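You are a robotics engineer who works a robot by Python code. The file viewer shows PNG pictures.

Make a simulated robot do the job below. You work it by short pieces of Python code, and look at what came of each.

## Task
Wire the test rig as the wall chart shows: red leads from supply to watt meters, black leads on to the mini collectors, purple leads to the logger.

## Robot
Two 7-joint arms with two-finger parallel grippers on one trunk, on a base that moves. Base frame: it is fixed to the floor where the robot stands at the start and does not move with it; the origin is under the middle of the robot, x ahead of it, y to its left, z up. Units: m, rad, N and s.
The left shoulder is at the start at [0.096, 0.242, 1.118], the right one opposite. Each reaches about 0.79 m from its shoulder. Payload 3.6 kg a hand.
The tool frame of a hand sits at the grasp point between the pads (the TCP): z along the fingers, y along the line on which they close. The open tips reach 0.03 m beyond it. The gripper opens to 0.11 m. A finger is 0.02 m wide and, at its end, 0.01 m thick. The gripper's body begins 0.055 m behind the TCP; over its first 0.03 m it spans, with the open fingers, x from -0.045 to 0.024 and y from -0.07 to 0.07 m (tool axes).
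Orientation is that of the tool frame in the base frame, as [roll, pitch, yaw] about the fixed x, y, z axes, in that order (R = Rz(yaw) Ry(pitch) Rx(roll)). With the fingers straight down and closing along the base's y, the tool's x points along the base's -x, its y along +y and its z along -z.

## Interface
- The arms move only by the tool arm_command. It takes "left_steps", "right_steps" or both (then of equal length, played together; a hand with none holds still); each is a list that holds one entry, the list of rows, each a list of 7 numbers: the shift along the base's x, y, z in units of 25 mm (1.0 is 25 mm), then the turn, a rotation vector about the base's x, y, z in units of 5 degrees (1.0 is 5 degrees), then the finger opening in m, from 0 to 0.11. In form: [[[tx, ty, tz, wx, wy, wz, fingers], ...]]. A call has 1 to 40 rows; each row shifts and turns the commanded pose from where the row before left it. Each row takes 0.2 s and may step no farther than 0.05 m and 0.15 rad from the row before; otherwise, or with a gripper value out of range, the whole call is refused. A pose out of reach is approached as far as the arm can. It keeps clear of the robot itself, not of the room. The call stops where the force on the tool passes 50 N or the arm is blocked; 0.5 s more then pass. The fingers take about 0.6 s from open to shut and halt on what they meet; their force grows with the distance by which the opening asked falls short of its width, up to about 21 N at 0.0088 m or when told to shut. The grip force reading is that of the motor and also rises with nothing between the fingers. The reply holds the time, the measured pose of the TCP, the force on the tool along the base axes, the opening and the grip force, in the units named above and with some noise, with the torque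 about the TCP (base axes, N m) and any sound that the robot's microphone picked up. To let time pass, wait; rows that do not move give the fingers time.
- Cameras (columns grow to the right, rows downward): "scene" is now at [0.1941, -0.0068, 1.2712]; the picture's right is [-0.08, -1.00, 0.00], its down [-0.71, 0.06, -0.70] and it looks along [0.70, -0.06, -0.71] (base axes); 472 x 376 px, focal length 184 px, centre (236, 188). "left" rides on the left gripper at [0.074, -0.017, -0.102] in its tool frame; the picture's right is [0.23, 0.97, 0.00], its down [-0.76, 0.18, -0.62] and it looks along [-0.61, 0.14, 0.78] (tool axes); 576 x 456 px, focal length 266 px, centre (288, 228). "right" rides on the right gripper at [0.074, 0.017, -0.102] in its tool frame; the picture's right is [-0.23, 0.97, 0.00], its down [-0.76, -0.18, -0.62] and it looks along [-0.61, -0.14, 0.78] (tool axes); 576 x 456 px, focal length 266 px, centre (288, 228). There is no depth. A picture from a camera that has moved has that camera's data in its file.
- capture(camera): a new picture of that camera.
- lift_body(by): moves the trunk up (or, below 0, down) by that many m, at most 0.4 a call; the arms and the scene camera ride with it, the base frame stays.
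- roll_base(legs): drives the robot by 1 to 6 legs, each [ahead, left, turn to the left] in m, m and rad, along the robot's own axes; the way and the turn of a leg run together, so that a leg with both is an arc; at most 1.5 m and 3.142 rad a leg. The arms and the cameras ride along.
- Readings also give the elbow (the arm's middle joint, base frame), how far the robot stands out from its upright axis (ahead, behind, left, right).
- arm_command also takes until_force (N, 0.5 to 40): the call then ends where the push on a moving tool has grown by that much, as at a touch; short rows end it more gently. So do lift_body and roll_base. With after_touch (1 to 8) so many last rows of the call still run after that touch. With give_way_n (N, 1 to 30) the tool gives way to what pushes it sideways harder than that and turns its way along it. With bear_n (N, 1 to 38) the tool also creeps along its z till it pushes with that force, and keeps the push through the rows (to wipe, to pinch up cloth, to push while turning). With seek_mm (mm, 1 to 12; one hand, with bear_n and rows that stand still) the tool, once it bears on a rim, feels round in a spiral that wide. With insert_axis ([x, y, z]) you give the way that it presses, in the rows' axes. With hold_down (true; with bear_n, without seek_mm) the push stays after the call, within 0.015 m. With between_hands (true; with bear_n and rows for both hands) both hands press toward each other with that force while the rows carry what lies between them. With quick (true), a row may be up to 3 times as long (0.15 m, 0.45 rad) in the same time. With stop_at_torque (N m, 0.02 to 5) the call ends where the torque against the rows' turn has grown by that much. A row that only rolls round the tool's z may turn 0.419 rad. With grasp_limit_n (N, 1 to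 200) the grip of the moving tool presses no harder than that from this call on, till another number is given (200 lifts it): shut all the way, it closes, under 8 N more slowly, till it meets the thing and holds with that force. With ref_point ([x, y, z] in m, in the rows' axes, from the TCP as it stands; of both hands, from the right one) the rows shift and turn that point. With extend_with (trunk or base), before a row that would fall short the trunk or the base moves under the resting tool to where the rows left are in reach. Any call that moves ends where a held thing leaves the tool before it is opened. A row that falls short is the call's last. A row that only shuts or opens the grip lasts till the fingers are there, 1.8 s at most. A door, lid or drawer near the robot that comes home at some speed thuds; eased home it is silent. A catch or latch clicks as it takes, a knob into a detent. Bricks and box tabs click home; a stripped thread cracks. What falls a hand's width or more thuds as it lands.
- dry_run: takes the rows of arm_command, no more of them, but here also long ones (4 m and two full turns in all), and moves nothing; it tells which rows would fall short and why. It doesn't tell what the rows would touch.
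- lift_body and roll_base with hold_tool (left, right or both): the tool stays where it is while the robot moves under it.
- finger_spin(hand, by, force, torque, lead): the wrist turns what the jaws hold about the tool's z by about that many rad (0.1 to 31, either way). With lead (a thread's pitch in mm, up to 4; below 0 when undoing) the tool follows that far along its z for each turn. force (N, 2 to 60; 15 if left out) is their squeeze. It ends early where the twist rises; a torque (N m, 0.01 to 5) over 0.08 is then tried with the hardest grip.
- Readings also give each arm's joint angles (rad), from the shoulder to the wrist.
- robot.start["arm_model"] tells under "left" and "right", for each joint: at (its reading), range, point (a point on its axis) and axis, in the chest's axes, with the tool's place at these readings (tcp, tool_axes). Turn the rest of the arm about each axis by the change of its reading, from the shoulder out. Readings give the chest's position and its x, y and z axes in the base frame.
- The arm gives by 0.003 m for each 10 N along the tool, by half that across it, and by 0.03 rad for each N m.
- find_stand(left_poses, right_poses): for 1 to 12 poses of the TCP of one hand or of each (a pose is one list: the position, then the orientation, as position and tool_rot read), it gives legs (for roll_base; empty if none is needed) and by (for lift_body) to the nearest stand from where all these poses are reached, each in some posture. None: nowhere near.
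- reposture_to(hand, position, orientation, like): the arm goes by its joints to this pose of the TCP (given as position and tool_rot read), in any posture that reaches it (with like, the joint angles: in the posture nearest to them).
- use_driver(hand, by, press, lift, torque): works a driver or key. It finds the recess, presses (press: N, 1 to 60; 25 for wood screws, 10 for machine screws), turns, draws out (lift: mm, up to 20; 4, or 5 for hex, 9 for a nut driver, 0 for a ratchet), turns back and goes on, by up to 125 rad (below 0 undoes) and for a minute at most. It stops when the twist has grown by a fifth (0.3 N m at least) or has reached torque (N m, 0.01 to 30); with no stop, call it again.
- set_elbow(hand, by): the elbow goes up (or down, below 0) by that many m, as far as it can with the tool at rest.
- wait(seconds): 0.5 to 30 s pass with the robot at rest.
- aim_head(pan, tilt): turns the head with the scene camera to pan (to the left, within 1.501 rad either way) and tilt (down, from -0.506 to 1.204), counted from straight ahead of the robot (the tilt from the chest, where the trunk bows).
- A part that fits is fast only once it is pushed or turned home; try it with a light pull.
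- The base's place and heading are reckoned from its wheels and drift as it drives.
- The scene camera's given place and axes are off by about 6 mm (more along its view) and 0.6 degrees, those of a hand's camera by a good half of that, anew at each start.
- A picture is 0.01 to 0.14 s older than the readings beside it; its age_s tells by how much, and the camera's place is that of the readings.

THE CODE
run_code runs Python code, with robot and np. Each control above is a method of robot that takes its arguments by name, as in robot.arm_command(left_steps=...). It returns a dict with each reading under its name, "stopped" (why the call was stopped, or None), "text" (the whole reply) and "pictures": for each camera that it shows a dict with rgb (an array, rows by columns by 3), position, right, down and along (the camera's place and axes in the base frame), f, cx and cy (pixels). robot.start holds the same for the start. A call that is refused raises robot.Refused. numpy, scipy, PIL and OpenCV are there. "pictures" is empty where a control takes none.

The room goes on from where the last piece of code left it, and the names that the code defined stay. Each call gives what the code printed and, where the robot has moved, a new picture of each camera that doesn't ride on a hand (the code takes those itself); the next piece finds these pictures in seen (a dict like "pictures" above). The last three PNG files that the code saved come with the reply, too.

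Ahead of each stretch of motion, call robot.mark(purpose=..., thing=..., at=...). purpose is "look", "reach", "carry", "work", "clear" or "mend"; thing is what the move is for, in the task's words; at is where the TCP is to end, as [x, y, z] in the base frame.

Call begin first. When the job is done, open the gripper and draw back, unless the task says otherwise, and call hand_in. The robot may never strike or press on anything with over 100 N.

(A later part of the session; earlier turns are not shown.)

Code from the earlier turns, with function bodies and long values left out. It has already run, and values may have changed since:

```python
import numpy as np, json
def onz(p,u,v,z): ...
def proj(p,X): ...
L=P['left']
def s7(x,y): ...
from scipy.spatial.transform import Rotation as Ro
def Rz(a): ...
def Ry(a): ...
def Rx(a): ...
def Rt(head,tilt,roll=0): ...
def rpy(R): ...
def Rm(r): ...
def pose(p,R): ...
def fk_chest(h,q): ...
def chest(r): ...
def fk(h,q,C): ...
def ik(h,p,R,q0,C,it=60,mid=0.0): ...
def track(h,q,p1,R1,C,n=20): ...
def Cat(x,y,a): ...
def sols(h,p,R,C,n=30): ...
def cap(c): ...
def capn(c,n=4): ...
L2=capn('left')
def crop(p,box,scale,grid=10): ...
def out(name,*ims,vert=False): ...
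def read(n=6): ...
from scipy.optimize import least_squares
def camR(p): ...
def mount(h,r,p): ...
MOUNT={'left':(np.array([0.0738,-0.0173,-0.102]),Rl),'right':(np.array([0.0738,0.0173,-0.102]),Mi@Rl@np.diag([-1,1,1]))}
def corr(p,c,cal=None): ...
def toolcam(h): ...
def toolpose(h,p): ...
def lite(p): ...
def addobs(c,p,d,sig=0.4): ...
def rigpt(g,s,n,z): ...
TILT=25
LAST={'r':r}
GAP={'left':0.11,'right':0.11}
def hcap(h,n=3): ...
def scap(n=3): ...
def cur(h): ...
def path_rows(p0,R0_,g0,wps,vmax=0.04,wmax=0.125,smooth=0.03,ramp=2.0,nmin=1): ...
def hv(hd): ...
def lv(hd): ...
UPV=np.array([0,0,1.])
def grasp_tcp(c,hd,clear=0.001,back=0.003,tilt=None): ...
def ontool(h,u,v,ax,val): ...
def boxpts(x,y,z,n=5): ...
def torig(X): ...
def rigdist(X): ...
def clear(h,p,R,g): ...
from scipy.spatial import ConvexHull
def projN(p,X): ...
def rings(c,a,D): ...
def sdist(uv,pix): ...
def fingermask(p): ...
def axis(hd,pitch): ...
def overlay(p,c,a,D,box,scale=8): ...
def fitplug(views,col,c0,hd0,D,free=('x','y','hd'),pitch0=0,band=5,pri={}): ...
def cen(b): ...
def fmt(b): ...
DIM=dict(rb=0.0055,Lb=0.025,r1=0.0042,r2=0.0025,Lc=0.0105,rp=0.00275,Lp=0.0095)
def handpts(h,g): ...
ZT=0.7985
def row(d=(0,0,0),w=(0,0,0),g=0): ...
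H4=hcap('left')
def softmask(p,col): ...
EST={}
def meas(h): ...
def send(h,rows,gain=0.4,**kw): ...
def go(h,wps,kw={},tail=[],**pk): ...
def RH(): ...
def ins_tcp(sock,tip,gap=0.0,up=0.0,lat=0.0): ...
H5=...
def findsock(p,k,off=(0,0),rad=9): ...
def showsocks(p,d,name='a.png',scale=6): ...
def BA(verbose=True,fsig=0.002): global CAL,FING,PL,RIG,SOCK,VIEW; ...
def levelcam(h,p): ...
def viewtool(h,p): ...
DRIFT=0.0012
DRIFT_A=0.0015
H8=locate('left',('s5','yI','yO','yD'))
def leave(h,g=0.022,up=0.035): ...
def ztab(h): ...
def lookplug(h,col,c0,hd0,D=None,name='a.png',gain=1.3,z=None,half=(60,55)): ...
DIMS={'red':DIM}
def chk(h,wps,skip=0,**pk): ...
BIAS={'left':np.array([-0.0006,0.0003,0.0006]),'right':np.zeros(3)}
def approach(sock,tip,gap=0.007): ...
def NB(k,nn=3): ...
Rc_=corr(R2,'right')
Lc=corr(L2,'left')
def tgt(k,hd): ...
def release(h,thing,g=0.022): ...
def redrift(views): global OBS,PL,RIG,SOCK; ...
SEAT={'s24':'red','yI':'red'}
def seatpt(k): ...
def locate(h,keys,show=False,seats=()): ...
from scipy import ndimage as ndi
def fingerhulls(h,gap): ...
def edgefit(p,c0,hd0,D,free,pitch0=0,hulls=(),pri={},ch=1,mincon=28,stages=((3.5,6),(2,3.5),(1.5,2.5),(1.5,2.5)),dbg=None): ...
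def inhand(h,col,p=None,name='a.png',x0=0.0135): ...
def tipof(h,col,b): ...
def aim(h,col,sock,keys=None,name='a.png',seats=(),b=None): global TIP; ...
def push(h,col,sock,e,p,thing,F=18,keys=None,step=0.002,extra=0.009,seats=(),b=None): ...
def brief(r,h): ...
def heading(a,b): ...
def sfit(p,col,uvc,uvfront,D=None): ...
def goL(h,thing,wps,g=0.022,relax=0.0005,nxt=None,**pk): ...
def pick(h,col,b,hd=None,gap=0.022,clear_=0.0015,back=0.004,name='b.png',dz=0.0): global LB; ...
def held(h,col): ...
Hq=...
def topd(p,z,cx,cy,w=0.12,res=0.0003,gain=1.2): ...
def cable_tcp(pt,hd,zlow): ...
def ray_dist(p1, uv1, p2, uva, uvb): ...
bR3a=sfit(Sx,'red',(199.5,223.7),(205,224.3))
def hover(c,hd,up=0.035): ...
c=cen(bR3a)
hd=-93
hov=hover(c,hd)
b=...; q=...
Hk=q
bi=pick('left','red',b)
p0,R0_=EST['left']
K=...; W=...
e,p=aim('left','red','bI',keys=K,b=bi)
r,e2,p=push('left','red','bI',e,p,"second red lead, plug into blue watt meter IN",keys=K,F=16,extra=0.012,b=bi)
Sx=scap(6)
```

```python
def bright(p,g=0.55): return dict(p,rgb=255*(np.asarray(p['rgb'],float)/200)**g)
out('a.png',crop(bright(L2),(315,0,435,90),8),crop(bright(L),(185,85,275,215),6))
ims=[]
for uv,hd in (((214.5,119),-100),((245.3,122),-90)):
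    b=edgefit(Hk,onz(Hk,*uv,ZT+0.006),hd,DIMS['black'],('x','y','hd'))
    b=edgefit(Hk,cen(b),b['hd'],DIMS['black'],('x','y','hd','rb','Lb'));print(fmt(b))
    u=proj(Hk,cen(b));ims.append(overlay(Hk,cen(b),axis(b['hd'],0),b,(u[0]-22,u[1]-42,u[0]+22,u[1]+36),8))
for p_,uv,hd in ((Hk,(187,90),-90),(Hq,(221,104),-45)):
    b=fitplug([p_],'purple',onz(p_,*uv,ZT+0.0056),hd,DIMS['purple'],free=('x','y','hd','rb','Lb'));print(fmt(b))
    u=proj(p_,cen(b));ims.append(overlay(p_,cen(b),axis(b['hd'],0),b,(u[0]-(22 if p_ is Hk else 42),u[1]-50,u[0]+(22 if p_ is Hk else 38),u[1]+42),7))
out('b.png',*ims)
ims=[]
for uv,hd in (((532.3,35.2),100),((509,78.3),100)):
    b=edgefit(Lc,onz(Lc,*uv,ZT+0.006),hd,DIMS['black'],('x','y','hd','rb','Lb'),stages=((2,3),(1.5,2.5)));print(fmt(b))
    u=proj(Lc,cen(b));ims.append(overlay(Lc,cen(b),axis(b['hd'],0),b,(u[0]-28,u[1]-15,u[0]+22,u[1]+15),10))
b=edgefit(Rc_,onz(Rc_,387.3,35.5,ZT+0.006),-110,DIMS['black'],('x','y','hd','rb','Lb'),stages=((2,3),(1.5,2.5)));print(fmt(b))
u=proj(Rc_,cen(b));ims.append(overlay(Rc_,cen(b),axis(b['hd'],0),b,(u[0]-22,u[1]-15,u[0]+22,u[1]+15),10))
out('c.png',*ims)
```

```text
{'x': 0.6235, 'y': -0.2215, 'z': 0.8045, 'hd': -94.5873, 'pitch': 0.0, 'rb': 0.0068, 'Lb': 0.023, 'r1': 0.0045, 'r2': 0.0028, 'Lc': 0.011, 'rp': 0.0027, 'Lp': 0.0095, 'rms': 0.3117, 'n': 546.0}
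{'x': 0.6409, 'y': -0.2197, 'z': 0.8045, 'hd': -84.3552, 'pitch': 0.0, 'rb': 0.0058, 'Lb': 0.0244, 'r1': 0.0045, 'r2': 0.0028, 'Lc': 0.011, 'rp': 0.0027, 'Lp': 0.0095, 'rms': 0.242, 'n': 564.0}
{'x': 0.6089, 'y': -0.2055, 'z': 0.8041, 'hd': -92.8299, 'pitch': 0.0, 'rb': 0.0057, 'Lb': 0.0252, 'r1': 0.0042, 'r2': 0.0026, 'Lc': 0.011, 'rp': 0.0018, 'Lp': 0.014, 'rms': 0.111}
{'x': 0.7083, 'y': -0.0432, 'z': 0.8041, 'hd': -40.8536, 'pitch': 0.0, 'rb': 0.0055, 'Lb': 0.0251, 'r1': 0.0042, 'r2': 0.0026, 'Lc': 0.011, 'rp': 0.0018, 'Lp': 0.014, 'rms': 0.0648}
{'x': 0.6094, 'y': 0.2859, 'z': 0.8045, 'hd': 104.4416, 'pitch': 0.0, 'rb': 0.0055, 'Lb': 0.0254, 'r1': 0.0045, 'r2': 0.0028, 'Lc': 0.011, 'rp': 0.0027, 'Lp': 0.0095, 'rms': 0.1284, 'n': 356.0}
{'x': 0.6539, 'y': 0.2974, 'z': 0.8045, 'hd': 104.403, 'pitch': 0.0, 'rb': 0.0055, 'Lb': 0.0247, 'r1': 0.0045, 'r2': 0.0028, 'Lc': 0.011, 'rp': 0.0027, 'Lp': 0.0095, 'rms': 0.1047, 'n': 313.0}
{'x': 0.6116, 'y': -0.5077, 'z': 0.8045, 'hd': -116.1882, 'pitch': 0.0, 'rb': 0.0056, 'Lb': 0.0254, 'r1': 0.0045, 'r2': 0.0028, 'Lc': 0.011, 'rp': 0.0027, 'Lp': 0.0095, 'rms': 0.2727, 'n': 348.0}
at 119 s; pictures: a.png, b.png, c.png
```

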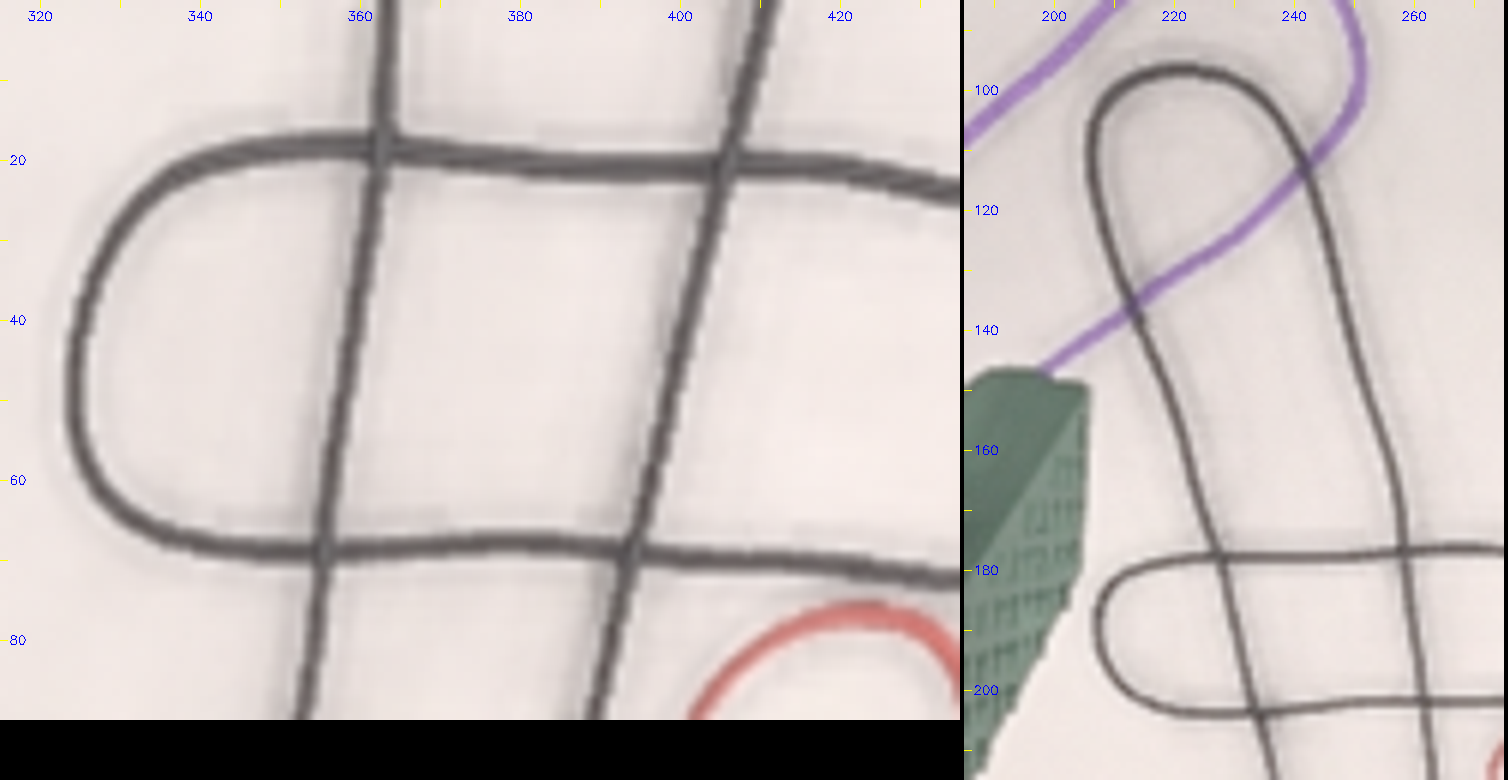

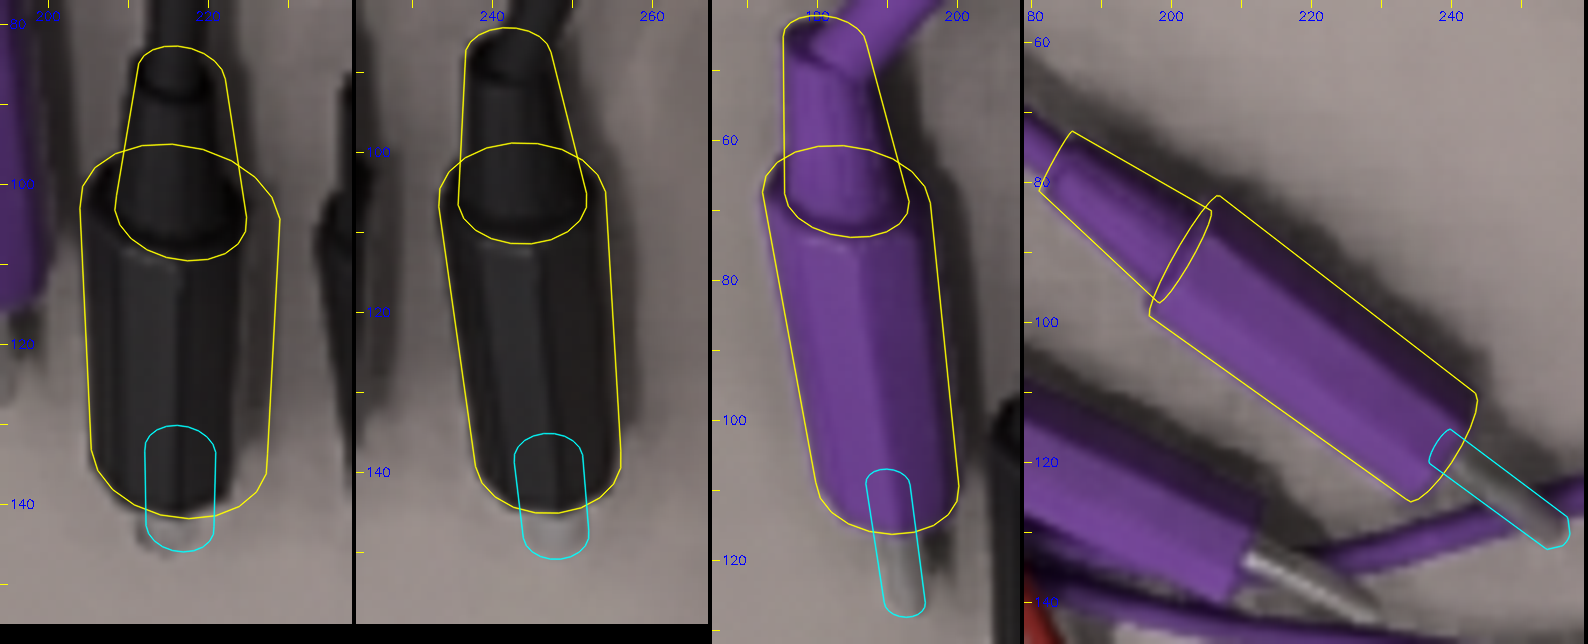

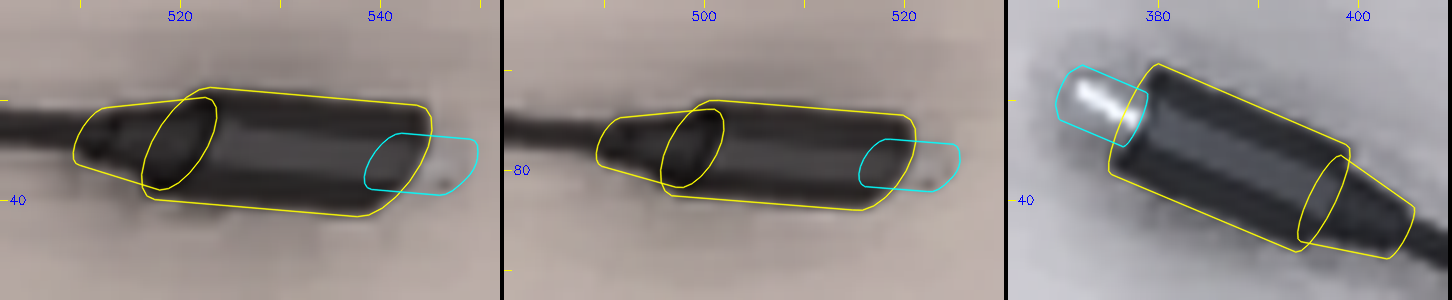

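```python
DIMS['black']=dict(DIM);DIMS['purple']=dict(DIM,rp=0.00175,Lp=0.014)
Sx=scap(6)
a=onz(Sx,183,235.5,0.804);b_=onz(Sx,172,229,0.805);print(a,b_,heading(b_,a))
print(onz(Hk,244,86,0.804),onz(Hk,262,42,0.805),onz(Hk,216,84,0.804),onz(Hk,219,42,0.803))
hd=heading(b_,a);pt=a-hv(hd)*0.022
g=cable_tcp(pt,hd,0.8005)
W=[leave('left'),(np.array([0.72,-0.15,0.925]),Rt(-55,TILT),0.016),(g+UPV*0.045+[0.008,0,0],Rt(hd+6,TILT),0.012),(g+UPV*0.018,Rt(hd,TILT),0.012,0.02)]
GAP['left']=0.022
if chk('left',W,skip=1):
    r=goL('left',"second red lead, plug in blue watt meter IN",W,nxt=("first black lead, cable behind its first plug (to part the plugs)",g))
    Hq2=hcap('left');out('a.png',crop(dict(Hq2,rgb=Hq2['rgb']*1.3),(200,40,400,240),5),topd(Hq2,0.804,0.65,-0.19,0.1))
```

```text
[ 0.6427 -0.1967  0.804 ] [ 0.6577 -0.1635  0.805 ] -114.31499678187743
[ 0.6396 -0.1957  0.804 ] [ 0.6474 -0.1715  0.805 ] [ 0.6249 -0.198   0.804 ] [ 0.6277 -0.177   0.803 ]
rows 21 | body-rig [27, 36, 45, 53, 60, 69, 78, 87, 93, 100, 106, 111, 116, 123, 123, 123, 124, 127, 129, 129, 129] | finger-rig [6, 14, 24, 33, 43, 53, 63, 75, 86, 99, 110, 121, 131, 139, 148, 155, 161, 166, 169, 171, 172] | table [0.0891 0.02  ] | every row is in reach
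t=120.5 stop=None pos=[0.8348, -0.1425, 0.8646] F=[0.5, -1.3, 0.1] M=[-0.01, -0.05, -0.02] gap=0.0221 grip=0.0 q=[1.56, 0.71, -1.56, 1.85, 1.43, -1.58, 1.7] el=[0.59, 0.08, 1.07] 
  track err mm [ 1.4 -0.9 -0.7] deg [-0.08 -0.52 -0.18]
t=125.1 stop=None pos=[0.6549, -0.1711, 0.8482] F=[-0.8, -0.2, 0.3] M=[-0.01, 0.0, -0.01] gap=0.0123 grip=0.0 q=[1.37, 0.96, -1.43, 2.1, 2.08, -1.5, -0.57] el=[0.53, 0.14, 1.04] 
  track err mm [ 1.1 -0.3 -2.3] deg [-0.42  0.27 -0.24]
at 125 s; pictures: scene, a.png
```

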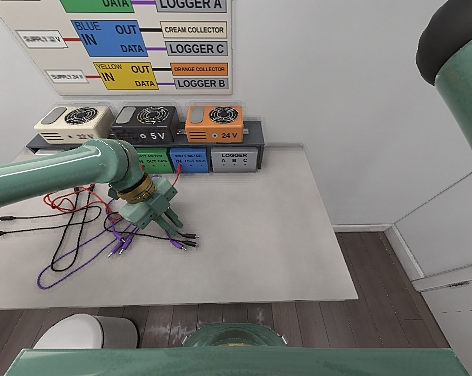

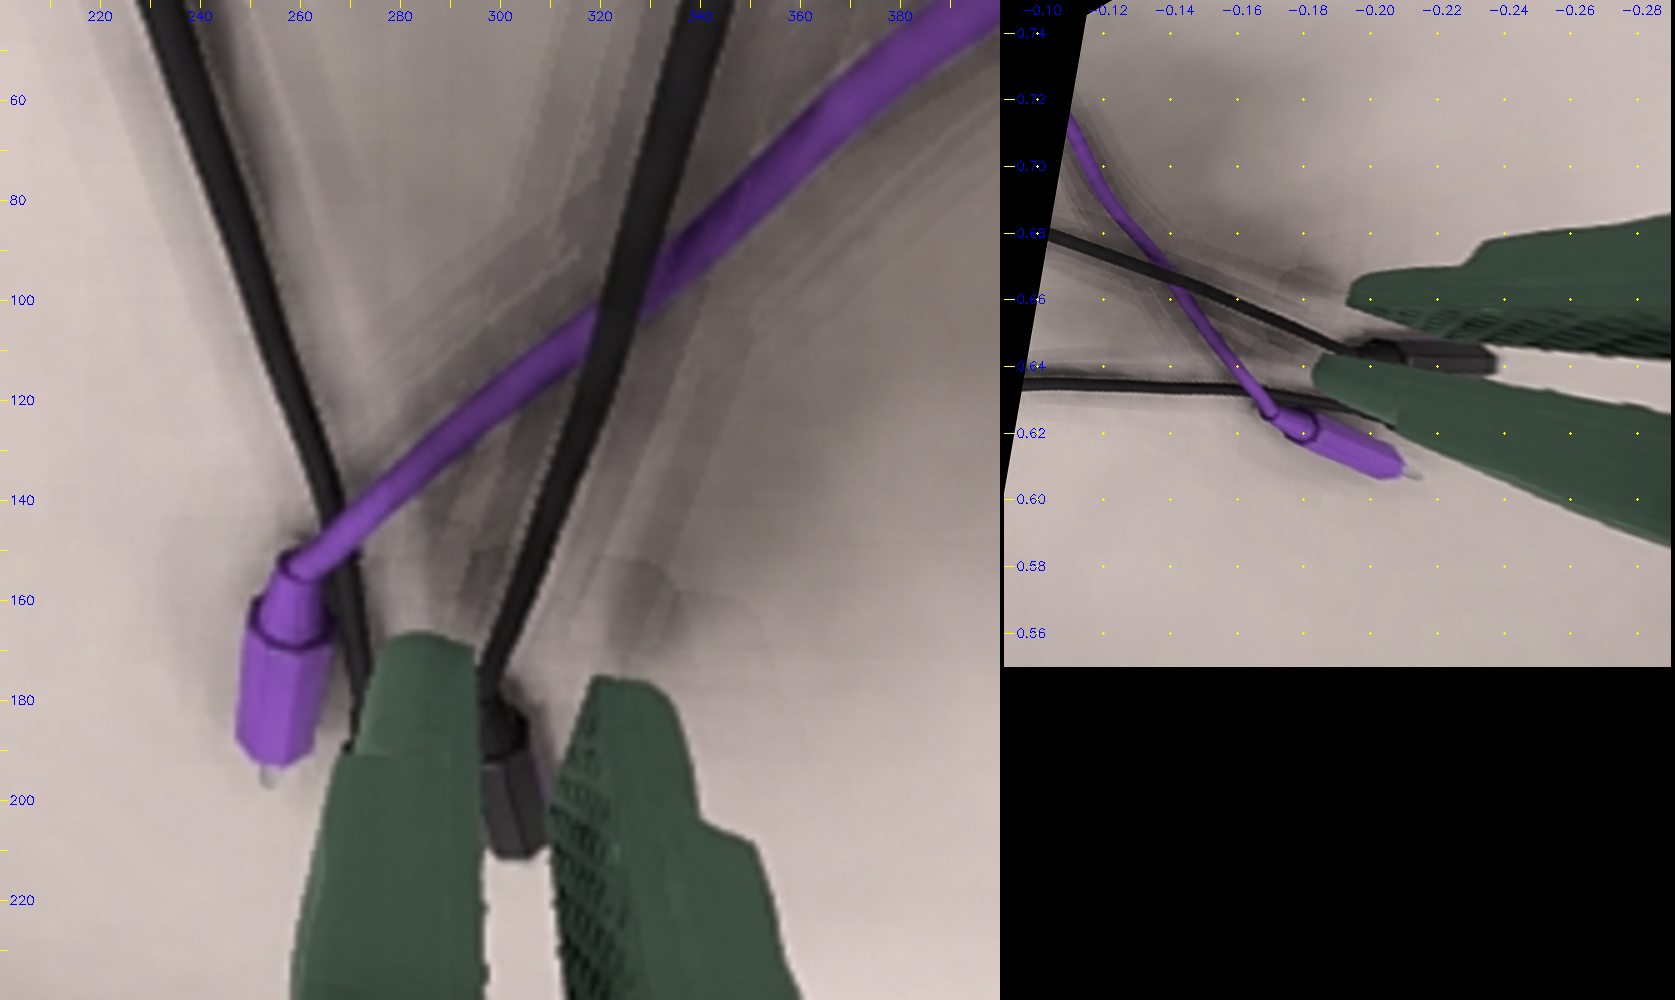

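```python
pt=onz(Hq2,305,158,0.8055);print(pt)
g=cable_tcp(pt,hd,0.8008)
r=go('left',[(g,Rt(hd,TILT),0.011,0.009)],tail=[row(g=0),row(g=0)])
if 0.0015<r['left_finger_gap']<0.005:
    hd2=-60;tipp=np.array([0.772,-0.2,0]);top=tipp-hv(hd2)*0.028+UPV*0.874;bk=hv(155)
    W=[(g+UPV*0.055+[0.01,0,0],Rt(hd+8,TILT),0,0.025),(top+UPV*0.012,Rt(hd2,TILT),0,0.025),(top,Rt(hd2,TILT),0,0.008),(top+bk*0.02-UPV*0.009,Rt(-55,TILT),0,0.012),(top+bk*0.04-UPV*0.026,Rt(-48,TILT),0,0.012),(top+bk*0.05-UPV*0.038,Rt(-42,TILT),0,0.012)]
    if chk('left',W):
        robot.mark(purpose="carry",thing="first black lead, first plug to free table",at=W[-1][0].tolist())
        r=go('left',W,tail=[row(g=0.016)],ramp=1.5)
        p0,R0_=EST['left']
        robot.mark(purpose="reach",thing="first black lead, first plug",at=[0.74,-0.185,0.831])
        r=go('left',[(p0+UPV*0.028+hv(-35)*0.012,Rt(-32,TILT),0.024)],vmax=0.02)
Hq4=hcap('left');Sx=scap()
out('a.png',crop(Hq4,(150,0,480,300),3),crop(Sx,(80,150,230,270),6))
```

```text
[ 0.6527 -0.1743  0.8055]
t=126.9 stop=None pos=[0.6572, -0.169, 0.8339] F=[0.7, -0.8, 0.1] M=[0.02, 0.01, -0.03] gap=0.0029 grip=21.0 q=[1.33, 0.96, -1.44, 2.09, 2.04, -1.48, -0.61] el=[0.52, 0.14, 1.04] 
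  track err mm [1.2 0.2 0.4] deg [-0.36 -0.22 -0.07]
rows 18 | body-rig [124, 126, 127, 122, 113, 104, 96, 89, 80, 72, 70, 71, 76, 82, 89, 96, 103, 105] | finger-rig [170, 168, 167, 161, 149, 137, 123, 108, 94, 84, 81, 85, 93, 101, 108, 115, 119, 120] | table [0.0742 0.0052] | every row is in reach
t=131.0 stop=None pos=[0.7118, -0.1564, 0.835] F=[0.0, -0.4, 0.2] M=[-0.02, 0.0, -0.01] gap=0.0159 grip=0.0 q=[1.34, 1.01, -1.48, 2.23, 1.38, -1.28, 0.83] el=[0.51, 0.15, 1.04] 
  track err mm [-0.8 -1.4 -1. ] deg [-0.23  0.04  0.22]
t=132.7 stop=None pos=[0.723, -0.1617, 0.8658] F=[-0.7, 0.4, 0.3] M=[0.0, 0.0, -0.01] gap=0.0240 grip=0.1 q=[1.41, 0.96, -1.46, 2.26, 1.42, -1.43, 1.12] el=[0.53, 0.14, 1.05] 
  track err mm [0.4 0.8 1.7] deg [ 0.03 -0.15 -0.12]
at 133 s; pictures: scene, a.png
```

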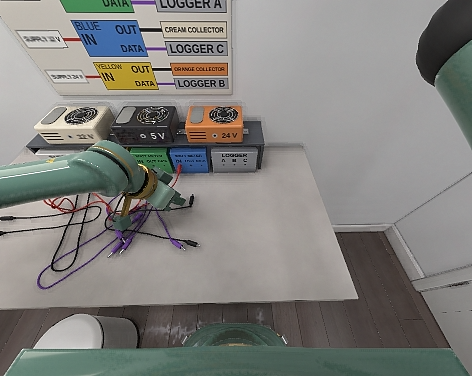

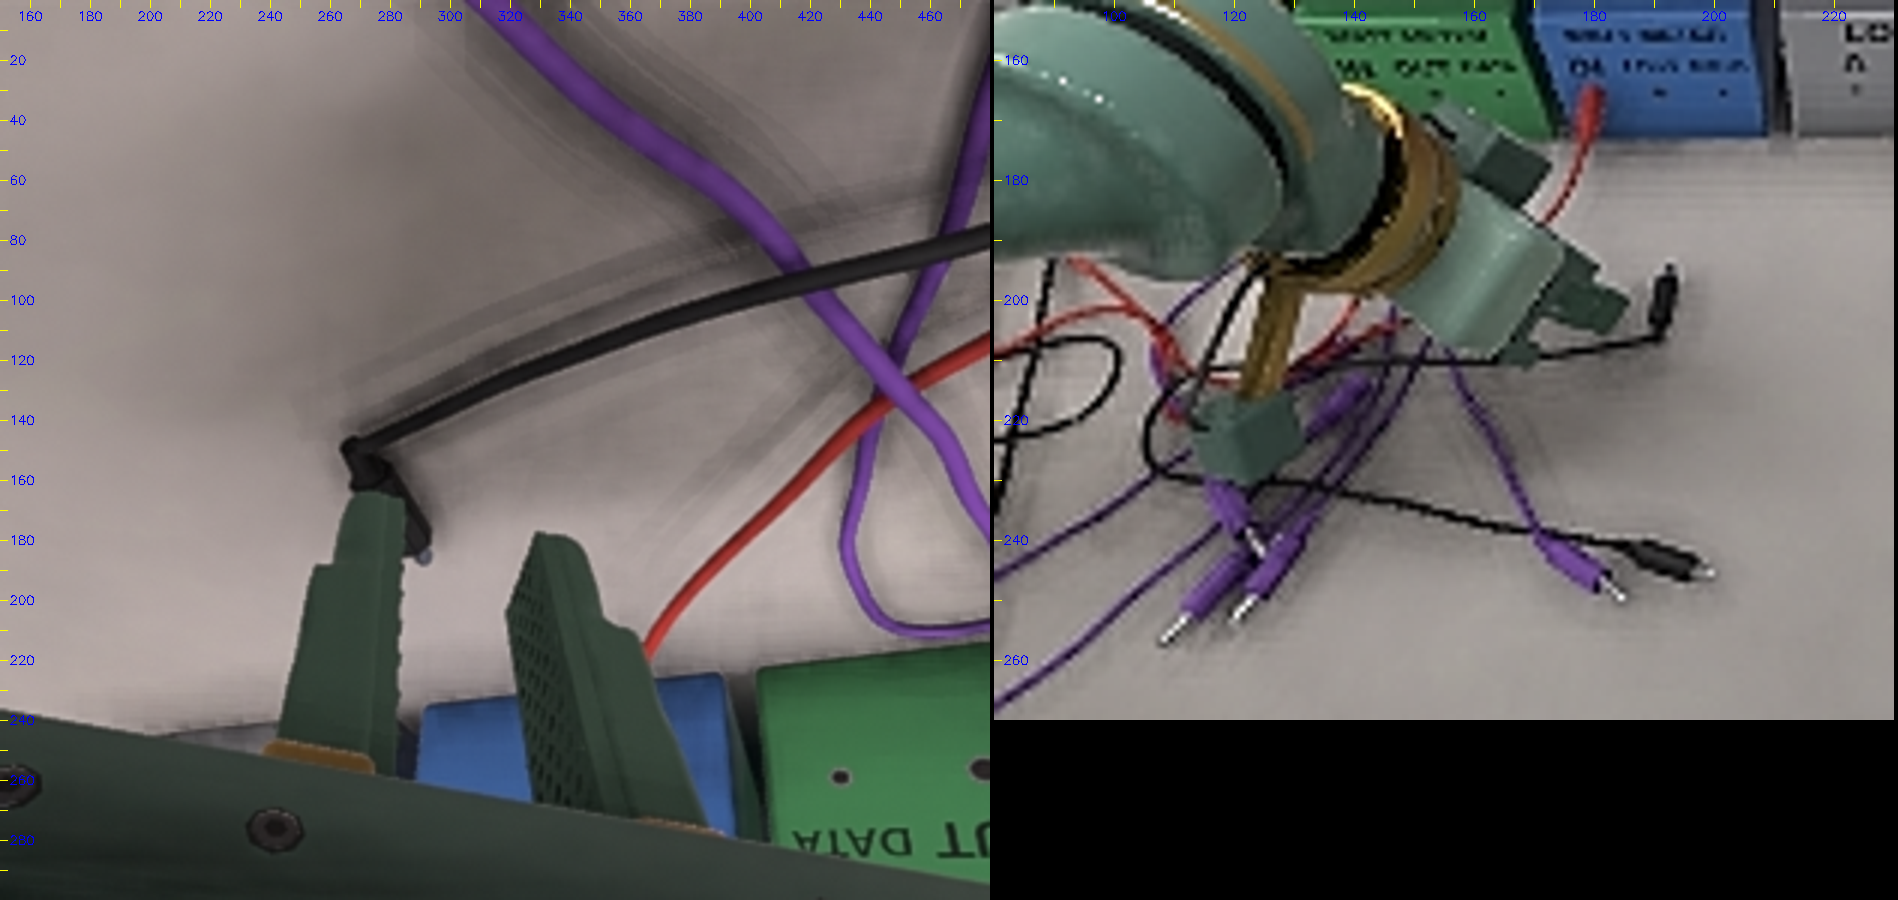

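```python
def lookplug(h,col,c0,hd0,name='a.png',gain=1.3,z=None,half=(60,55),free=('x','y','hd'),pitch0=0):
    D=DIMS[col];p=hcap(h)
    t,R=MOUNT[h];pe,Re=EST[h];raw=dict(p['raw']);raw['position']=pe+Re@t;raw['right'],raw['down'],raw['along']=(Re@R).T
    q=corr(dict(raw,rgb=p['rgb']),h);q['raw']=p['raw'];q['rawf']=raw
    CURCOL[0]=col
    b=fitplug([q],col,np.r_[c0[:2],ZT+D['rb'] if z is None else z],hd0,D,free=free,pitch0=pitch0);print('  plug',np.round(cen(b),4),'hd %.1f pitch %.1f rms %.2f'%(b['hd'],b['pitch'],b['rms']))
    uv=proj(q,cen(b));out(name,overlay(dict(q,rgb=q['rgb']*gain),cen(b),axis(b['hd'],b['pitch']),D,(uv[0]-half[0],uv[1]-half[1],uv[0]+half[0],uv[1]+half[1]),6),crop(q,(0,0,576,330),1,0))
    return b,q
CURCOL=['red']
def softmask(p,col):
    im=np.asarray(p['rgb'],float)+1;R_,G_,B_=im[...,0],im[...,1],im[...,2]
    if col=='red': return np.clip(((R_-G_)/(R_+G_)-0.12)/0.32,0,1)
    if col=='purple': return np.clip(((B_-G_)/(B_+G_)-0.04)/0.26,0,1)
    g=im.mean(2);hi=ndi.percentile_filter(g,80,size=7);lo=45.
    warm=np.clip((R_-B_)/(R_+B_)/0.07,0,1)
    return np.clip((np.maximum(hi,85)-g)/(np.maximum(hi,85)-lo),0,1)
bk_=sfit(Sx,'black',(191.5,200),(192.3,195.5))
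c=cen(bk_);hd=bk_['hd']
r=go('left',[(hover(c,hd,0.025),Rt(hd,TILT),0.024)])
b,q=lookplug('left','black',c,hd)
```

```text
scene fit [ 0.7535 -0.1946  0.804 ] hd 3.5 (4.3) rms 0.19 rig [-0.127 -0.11 ]
t=134.5 stop=None pos=[0.7335, -0.1954, 0.8558] F=[-0.5, 0.1, -0.7] M=[0.01, 0.02, 0.0] gap=0.0240 grip=0.0 q=[1.48, 0.69, -1.58, 2.21, 1.42, -1.85, 2.1] el=[0.59, 0.08, 1.04] 
  track err mm [ 0.   0.1 -0. ] deg [ 0.09  0.08 -0.14]
  plug [ 0.7531 -0.1957  0.804 ] hd 10.2 pitch 0.0 rms 0.52
at 134 s; pictures: scene, a.png
```

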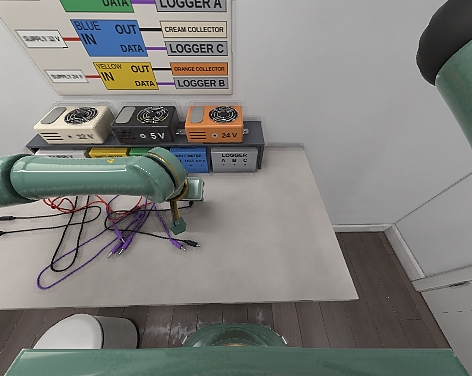

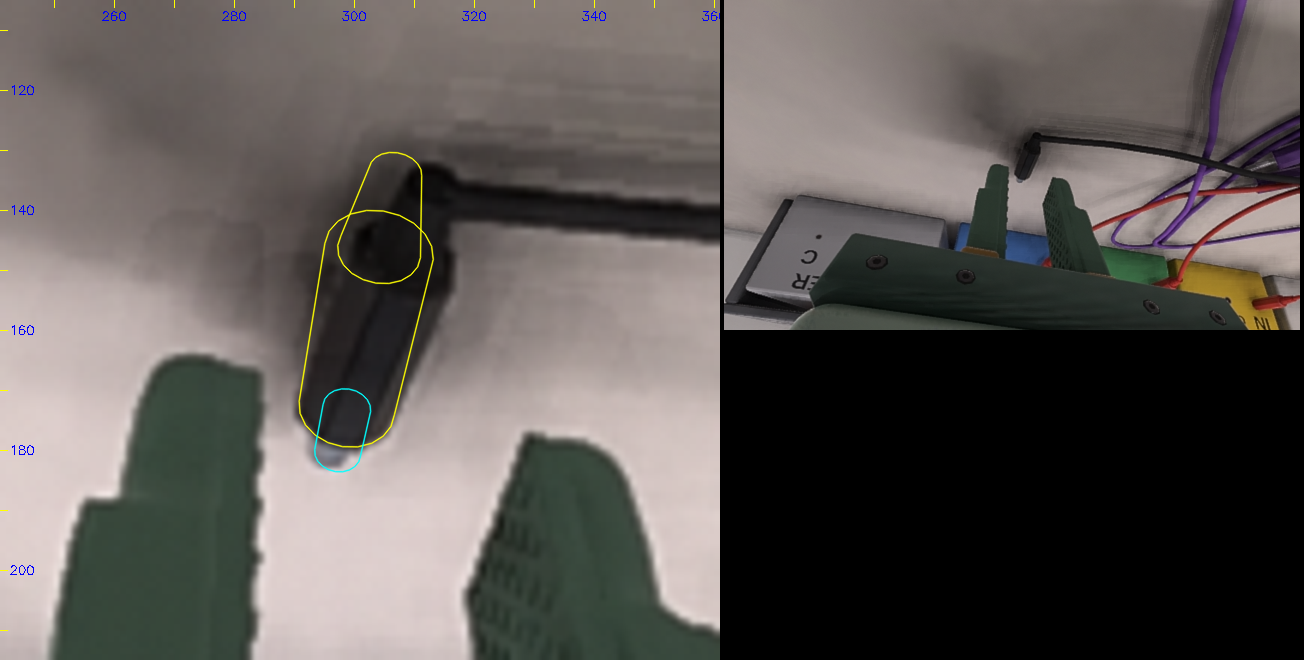

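```python
from scipy.optimize import minimize
def contour(p,b,D):
    rg=rings(cen(b),axis(b['hd'],b['pitch']),D);U={k:projN(p,X) for k,X in rg.items()};Hh={k:ConvexHull(U[k]) for k in ('body','cone')};P_=[];N_=[]
    for k,o in (('body','cone'),('cone','body')):
        v=U[k][Hh[k].vertices];v2=np.roll(v,-1,0);Ls=np.linalg.norm(v2-v,axis=1);cum=np.r_[0,np.cumsum(Ls)];nn=90 if k=='body' else 45
        t=(np.arange(nn)+0.5)/nn*cum[-1];i=np.clip(np.searchsorted(cum,t)-1,0,len(v)-1);e=(v2-v)[i]/Ls[i,None]
        pts=v[i]+e*(t-cum[i])[:,None];nr=np.c_[e[:,1],-e[:,0]];eq=Hh[o].equations
        w=np.clip(((pts@eq[:,:2].T+eq[:,2]).max(1))/1.0,0,1)*cum[-1]/nn
        P_.append(np.c_[pts,nr,w])
    return np.vstack(P_)
def gradfit(p,c0,hd0,D,free=('x','y','hd'),pitch0=0,hulls=(),span=0.004,pri={},sat=0.5,ch=None,aspan=8):
    im=np.asarray(p['rgb'],float);G=np.log((im.mean(2) if ch is None else im[...,ch])+12)
    base=dict(x=c0[0],y=c0[1],z=c0[2],hd=hd0,pitch=pitch0);sc=np.array([2. if n in('hd','pitch') else 0.001 for n in free])
    eqs=[ConvexHull(hh).equations for hh in hulls]
    def get(x):
        b=dict(base);b.update({n:base[n]+v for n,v in zip(free,x*sc)});return b
    def cost(x,d=1.1):
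        b=get(x);C=contour(p,b,D);pts,nr,w=C[:,:2],C[:,2:4],C[:,4].copy()
        for eq in eqs: w*=np.clip((((pts+nr*d)@eq[:,:2].T+eq[:,2]).max(1)-0.3)/1.0,0,1)
        f=lambda q:ndi.map_coordinates(G,[q[:,1]-0.5,q[:,0]-0.5],order=1,mode='nearest')
        g=f(pts+nr*d)-f(pts-nr*d)
        return -(np.tanh(np.maximum(g,-0.1)/sat)@w)/(w.sum()+5)+sum(0.02*((b[n]-base[n])/s)**2 for n,s in pri.items())
    rs=np.random.default_rng(1);lim=np.array([aspan/2 if n in('hd','pitch') else span*1000 for n in free])
    X0=[np.zeros(len(free))]+[rs.uniform(-1,1,len(free))*lim for _ in range(120)];X0.sort(key=lambda x:cost(x,2.0));best=None
    for x0 in X0[:4]:
        so=minimize(cost,x0,method='Nelder-Mead',options=dict(xatol=0.03,fatol=1e-4,initial_simplex=np.vstack([x0,x0+0.8*np.eye(len(free))])))
        if best is None or so.fun<best.fun: best=so
    b=get(best.x);b.update(D);b['score']=-best.fun;b['rms']=0.;return b
def lookplug(h,col,c0,hd0,name='a.png',z=None,half=(60,55),free=('x','y','hd'),pitch0=0,span=0.005,q=None):
    D=DIMS[col]
    if q is None:
        p=hcap(h);t,R=MOUNT[h];pe,Re=EST[h];raw=dict(p['raw']);raw['position']=pe+Re@t;raw['right'],raw['down'],raw['along']=(Re@R).T
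        q=corr(dict(raw,rgb=p['rgb']),h);q['raw']=p['raw']
    c0=np.r_[c0[:2],ZT+D['rb'] if z is None else z]
    if col=='black': b=gradfit(q,c0,hd0,D,free=free,pitch0=pitch0,hulls=fingerhulls(h,LAST['r'][h+'_finger_gap']),span=span)
    else: b=fitplug([q],col,c0,hd0,D,free=free,pitch0=pitch0)
    print('  plug',np.round(cen(b),4),'hd %.1f pitch %.1f rms %.2f score %.2f'%(b['hd'],b['pitch'],b['rms'],b.get('score',0)))
    uv=proj(q,cen(b));out(name,overlay(bright(q,0.7),cen(b),axis(b['hd'],b['pitch']),D,(uv[0]-half[0],uv[1]-half[1],uv[0]+half[0],uv[1]+half[1]),6),crop(q,(0,0,576,330),1,0))
    return b,q
b,q=lookplug('left','black',c,hd,q=q)
# test the edge fit on held red plugs whose seat is known
for nm,pp in (('H5',H5),('H8',H8),('H4',H4)):
    Hl=levelcam('left',pp);bb=gradfit(Hl,[0.0135,0,-0.0275],0,DIM,free=('x','z','pitch'),hulls=fingerhulls('left',0.0102),span=0.003,pri={'pitch':4},ch=1,aspan=4)
    print(nm,np.round([bb['x'],bb['z'],bb['pitch'],bb['score']],4))
```

```text
plug [ 0.7533 -0.1943  0.804 ] hd 3.8 pitch 0.0 rms 0.00 score 0.79
H5 [ 0.0118 -0.0286  0.7814  0.8102]
H8 [ 0.0117 -0.0285  0.7597  0.7375]
H4 [ 0.0114 -0.0285 -0.1851  0.573 ]
at 134 s; pictures: a.png
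```

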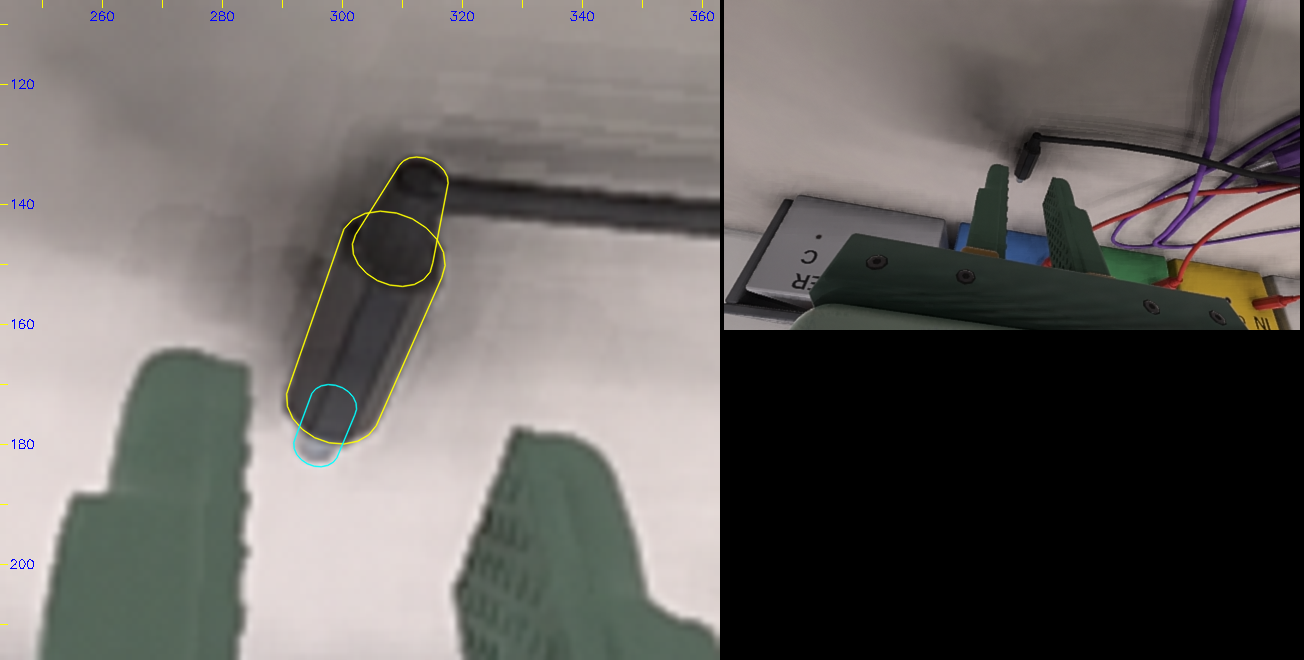

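```python
BIAS['left']=np.array([0.001,0.0004,-0.0002])
def inhand(h,col,p=None,name='a.png',x0=0.0135):
    p=p or hcap(h);Hl=levelcam(h,p);D=DIMS[col];th=np.radians(TILT)
    z0=-(0.01*np.sin(th)+0.03*np.cos(th))+0.004;x0=0.01*np.cos(th)+0.03*np.sin(th)+0.004-0.0125
    b=gradfit(Hl,[x0,0,z0],0,D,free=('x','z','pitch'),hulls=fingerhulls(h,LAST['r'][h+'_finger_gap']),span=0.0035,pri={'pitch':4,'z':0.003},ch=None if col=='black' else 1,aspan=4)
    b['pitch']-=0.6
    print('  in hand x %.4f z %.4f pitch %.1f score %.2f'%(b['x'],b['z'],b['pitch'],b['score']))
    box=(280,145,330,222);Hb_=dict(Hl,rgb=255*(Hl['rgb']/160)**0.6)
    b['im']=[overlay(Hb_,cen(b),axis(0,b['pitch']),D,box,7),crop(Hb_,box,7)]
    if name: out(name,*b['im'])
    return b
def locate(h,keys,show=False,seats=()):
    p=hcap(h);d={};X={};sg={}
    for k in keys:
        f=findsock(p,k)
        if f is not None and f[1]>12: d[k]=f[0];X[k]=SOCK[k];sg[k]=0.3
    for k in seats:
        b=gradfit(p,seatpt(k),RH(),DIMS[SEAT[k]],free=('y','z'),span=0.003,ch=None if SEAT[k]=='black' else 1)
        if b['score']>0.5: d[k]=proj(p,cen(b));X[k]=seatpt(k);sg[k]=0.6
    raw=p['raw'];Rc=camR(raw)
    def cam(v):
        q=dict(raw);q['position']=raw['position']+v[:3];q['right'],q['down'],q['along']=(Ro.from_rotvec(v[3:]).as_matrix()@Rc).T;return q
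    def res(v):
        q=corr(cam(v),h);return np.concatenate([(proj(q,X[k])-d[k])/sg[k] for k in d]+[v/np.array([DRIFT]*2+[0.001,0.0015,0.0015,DRIFT_A])])
    so=least_squares(res,np.zeros(6),x_scale=0.001,loss='soft_l1',f_scale=2);v=so.x
    print('  located by',list(d),'shift mm',np.round(v[:3]*1000,1),'mrad',np.round(v[3:]*1000,1),'res px',np.round(so.fun[:-6]*np.repeat([sg[k] for k in d],2),1))
    p['vp'],p['vR']=toolpose(h,cam(v));p['d']=d;p['v']=v
    return p
bi=pick('left','black',b)
p0,R0_=EST['left']
if held('left','black'):
    TIP=np.array([0.036,0.0004,-0.0275])
    W=[(p0+[-0.005,0.01,0.06],Rt(4,TILT),0,0.025),(np.array([0.765,-0.1,0.92]),Rt(RH(),TILT),0,0.035)]+approach('gO',TIP)
    if chk('left',W):
        robot.mark(purpose="carry",thing="first black lead, plug to green watt meter OUT",at=ins_tcp(SOCK['gO'],TIP,-0.0095).tolist())
        r=go('left',W)
        K=['yO','yD','gD','bO','bD']
        e,p=aim('left','black','gO',keys=K)
```

```text
t=136.6 stop=None pos=[0.7396, -0.1948, 0.8309] F=[0.9, -0.5, 2.5] M=[-0.03, -0.05, 0.0] gap=0.0101 grip=20.9 q=[1.42, 0.68, -1.59, 2.16, 1.32, -1.8, 2.07] el=[0.59, 0.08, 1.03] 
  track err mm [-0.8  0.3 -0.3] deg [-0.01 -0.34  0.01]
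  in hand x 0.0131 z -0.0267 pitch -0.5 score 0.65
rows 12 | body-rig [106, 111, 120, 121, 111, 99, 86, 74, 63, 53, 46, 44] | finger-rig [102, 103, 104, 100, 89, 76, 64, 52, 41, 31, 24, 21] | table [0.0727 0.0039] | every row is in reach
t=139.3 stop=None pos=[0.8084, -0.0613, 0.8642] F=[-0.3, -0.3, -0.3] M=[-0.01, -0.03, -0.01] gap=0.0101 grip=20.6 q=[1.44, 0.96, -1.42, 1.96, 1.42, -1.56, 1.53] el=[0.53, 0.14, 1.06] 
  track err mm [ 1.5 -0.3 -0.3] deg [ 0.06  0.11 -0.09]
  located by ['yO', 'yD', 'gD', 'bO', 'bD'] shift mm [-0.8  0.6 -0.5] mrad [-1.5  0.1  0.2] res px [-0.2 -0.2  0.1 -0.   0.2  0.  -0.1  0.1 -0.   0. ]
  in hand x 0.0119 z -0.0262 pitch -1.2 score 0.64
  tip - socket (s,n,z) mm [-0.47 -7.15 -0.09] pitch -1.3 yaw -0.1
at 139 s; pictures: scene, b.png, a.png
```

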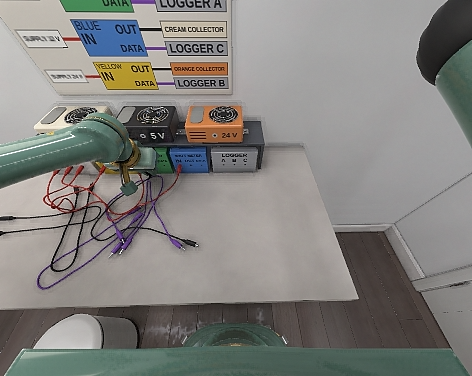

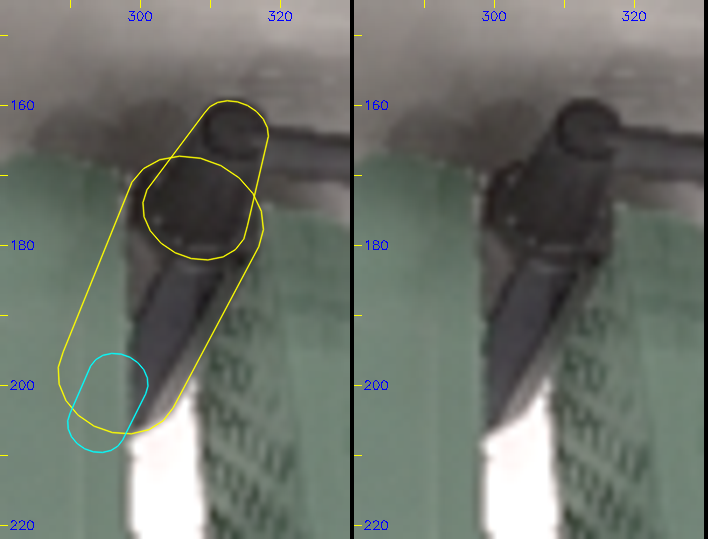

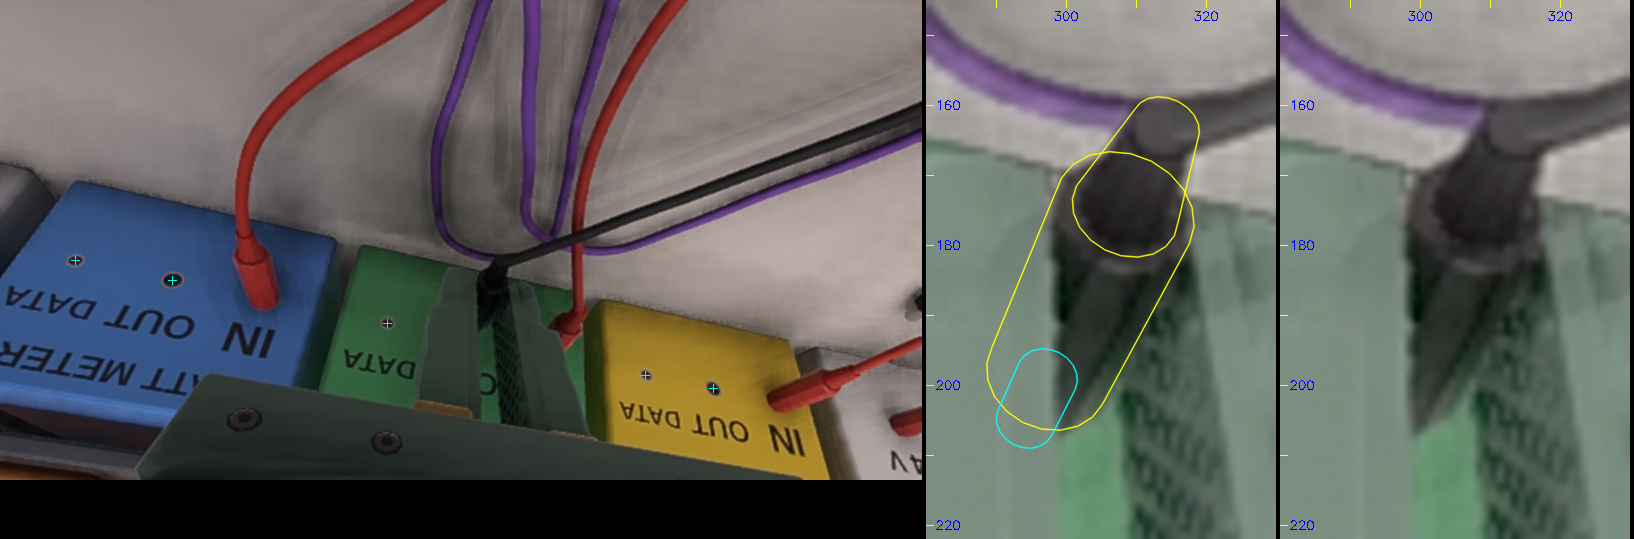

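```python
e,p=aim('left','black','gO',keys=K,b=bi)
r,e2,p=push('left','black','gO',e,p,"first black lead, plug into green watt meter OUT",keys=K,F=16,extra=0.012,b=bi)
Sx=scap(6);out('b.png',crop(Sx,(0,150,220,295),7))
bK3b=sfit(Sx,'black',(190.5,243),(196,244.7))
```

```text
located by ['yO', 'yD', 'gD', 'bO', 'bD'] shift mm [-0.8  0.6 -0.5] mrad [-1.5  0.1  0.2] res px [-0.2 -0.2  0.1 -0.   0.2  0.1 -0.1  0.1 -0.   0. ]
  in hand x 0.0119 z -0.0263 pitch -1.2 score 0.64
  tip - socket (s,n,z) mm [-0.47 -5.87 -0.33] pitch -0.7 yaw -0.1
t=142.5 stop=stopped in row 14 (left hand): the force on the tool changed by as much as was asked; the commanded pose now l pos=[0.8239, -0.0592, 0.8653] F=[-4.7, -0.9, 1.4] M=[-0.04, 0.1, 0.03] gap=0.0101 grip=20.8 q=[1.45, 0.93, -1.41, 1.88, 1.45, -1.55, 1.47] el=[0.54, 0.13, 1.06] ['heard: snap']
  located by ['yO', 'yD', 'gD', 'bO', 'bD'] shift mm [ 1.2 -0.1 -0.5] mrad [-0.7 -0.1  0.1] res px [ 0.  -0.1 -0.1 -0.   0.1  0.1 -0.1 -0.   0.   0. ]
  in hand x 0.0164 z -0.0288 pitch -5.4 score 0.51
  tip - socket (s,n,z) mm [ 0.12  9.83 -0.27] pitch -1.4 yaw -0.2
  scene fit [ 0.6253 -0.2213  0.804 ] hd -103.6 (-102.2) rms 0.23 rig [-0.141 -0.24 ]
at 143 s; pictures: scene, a.png, b.png
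```

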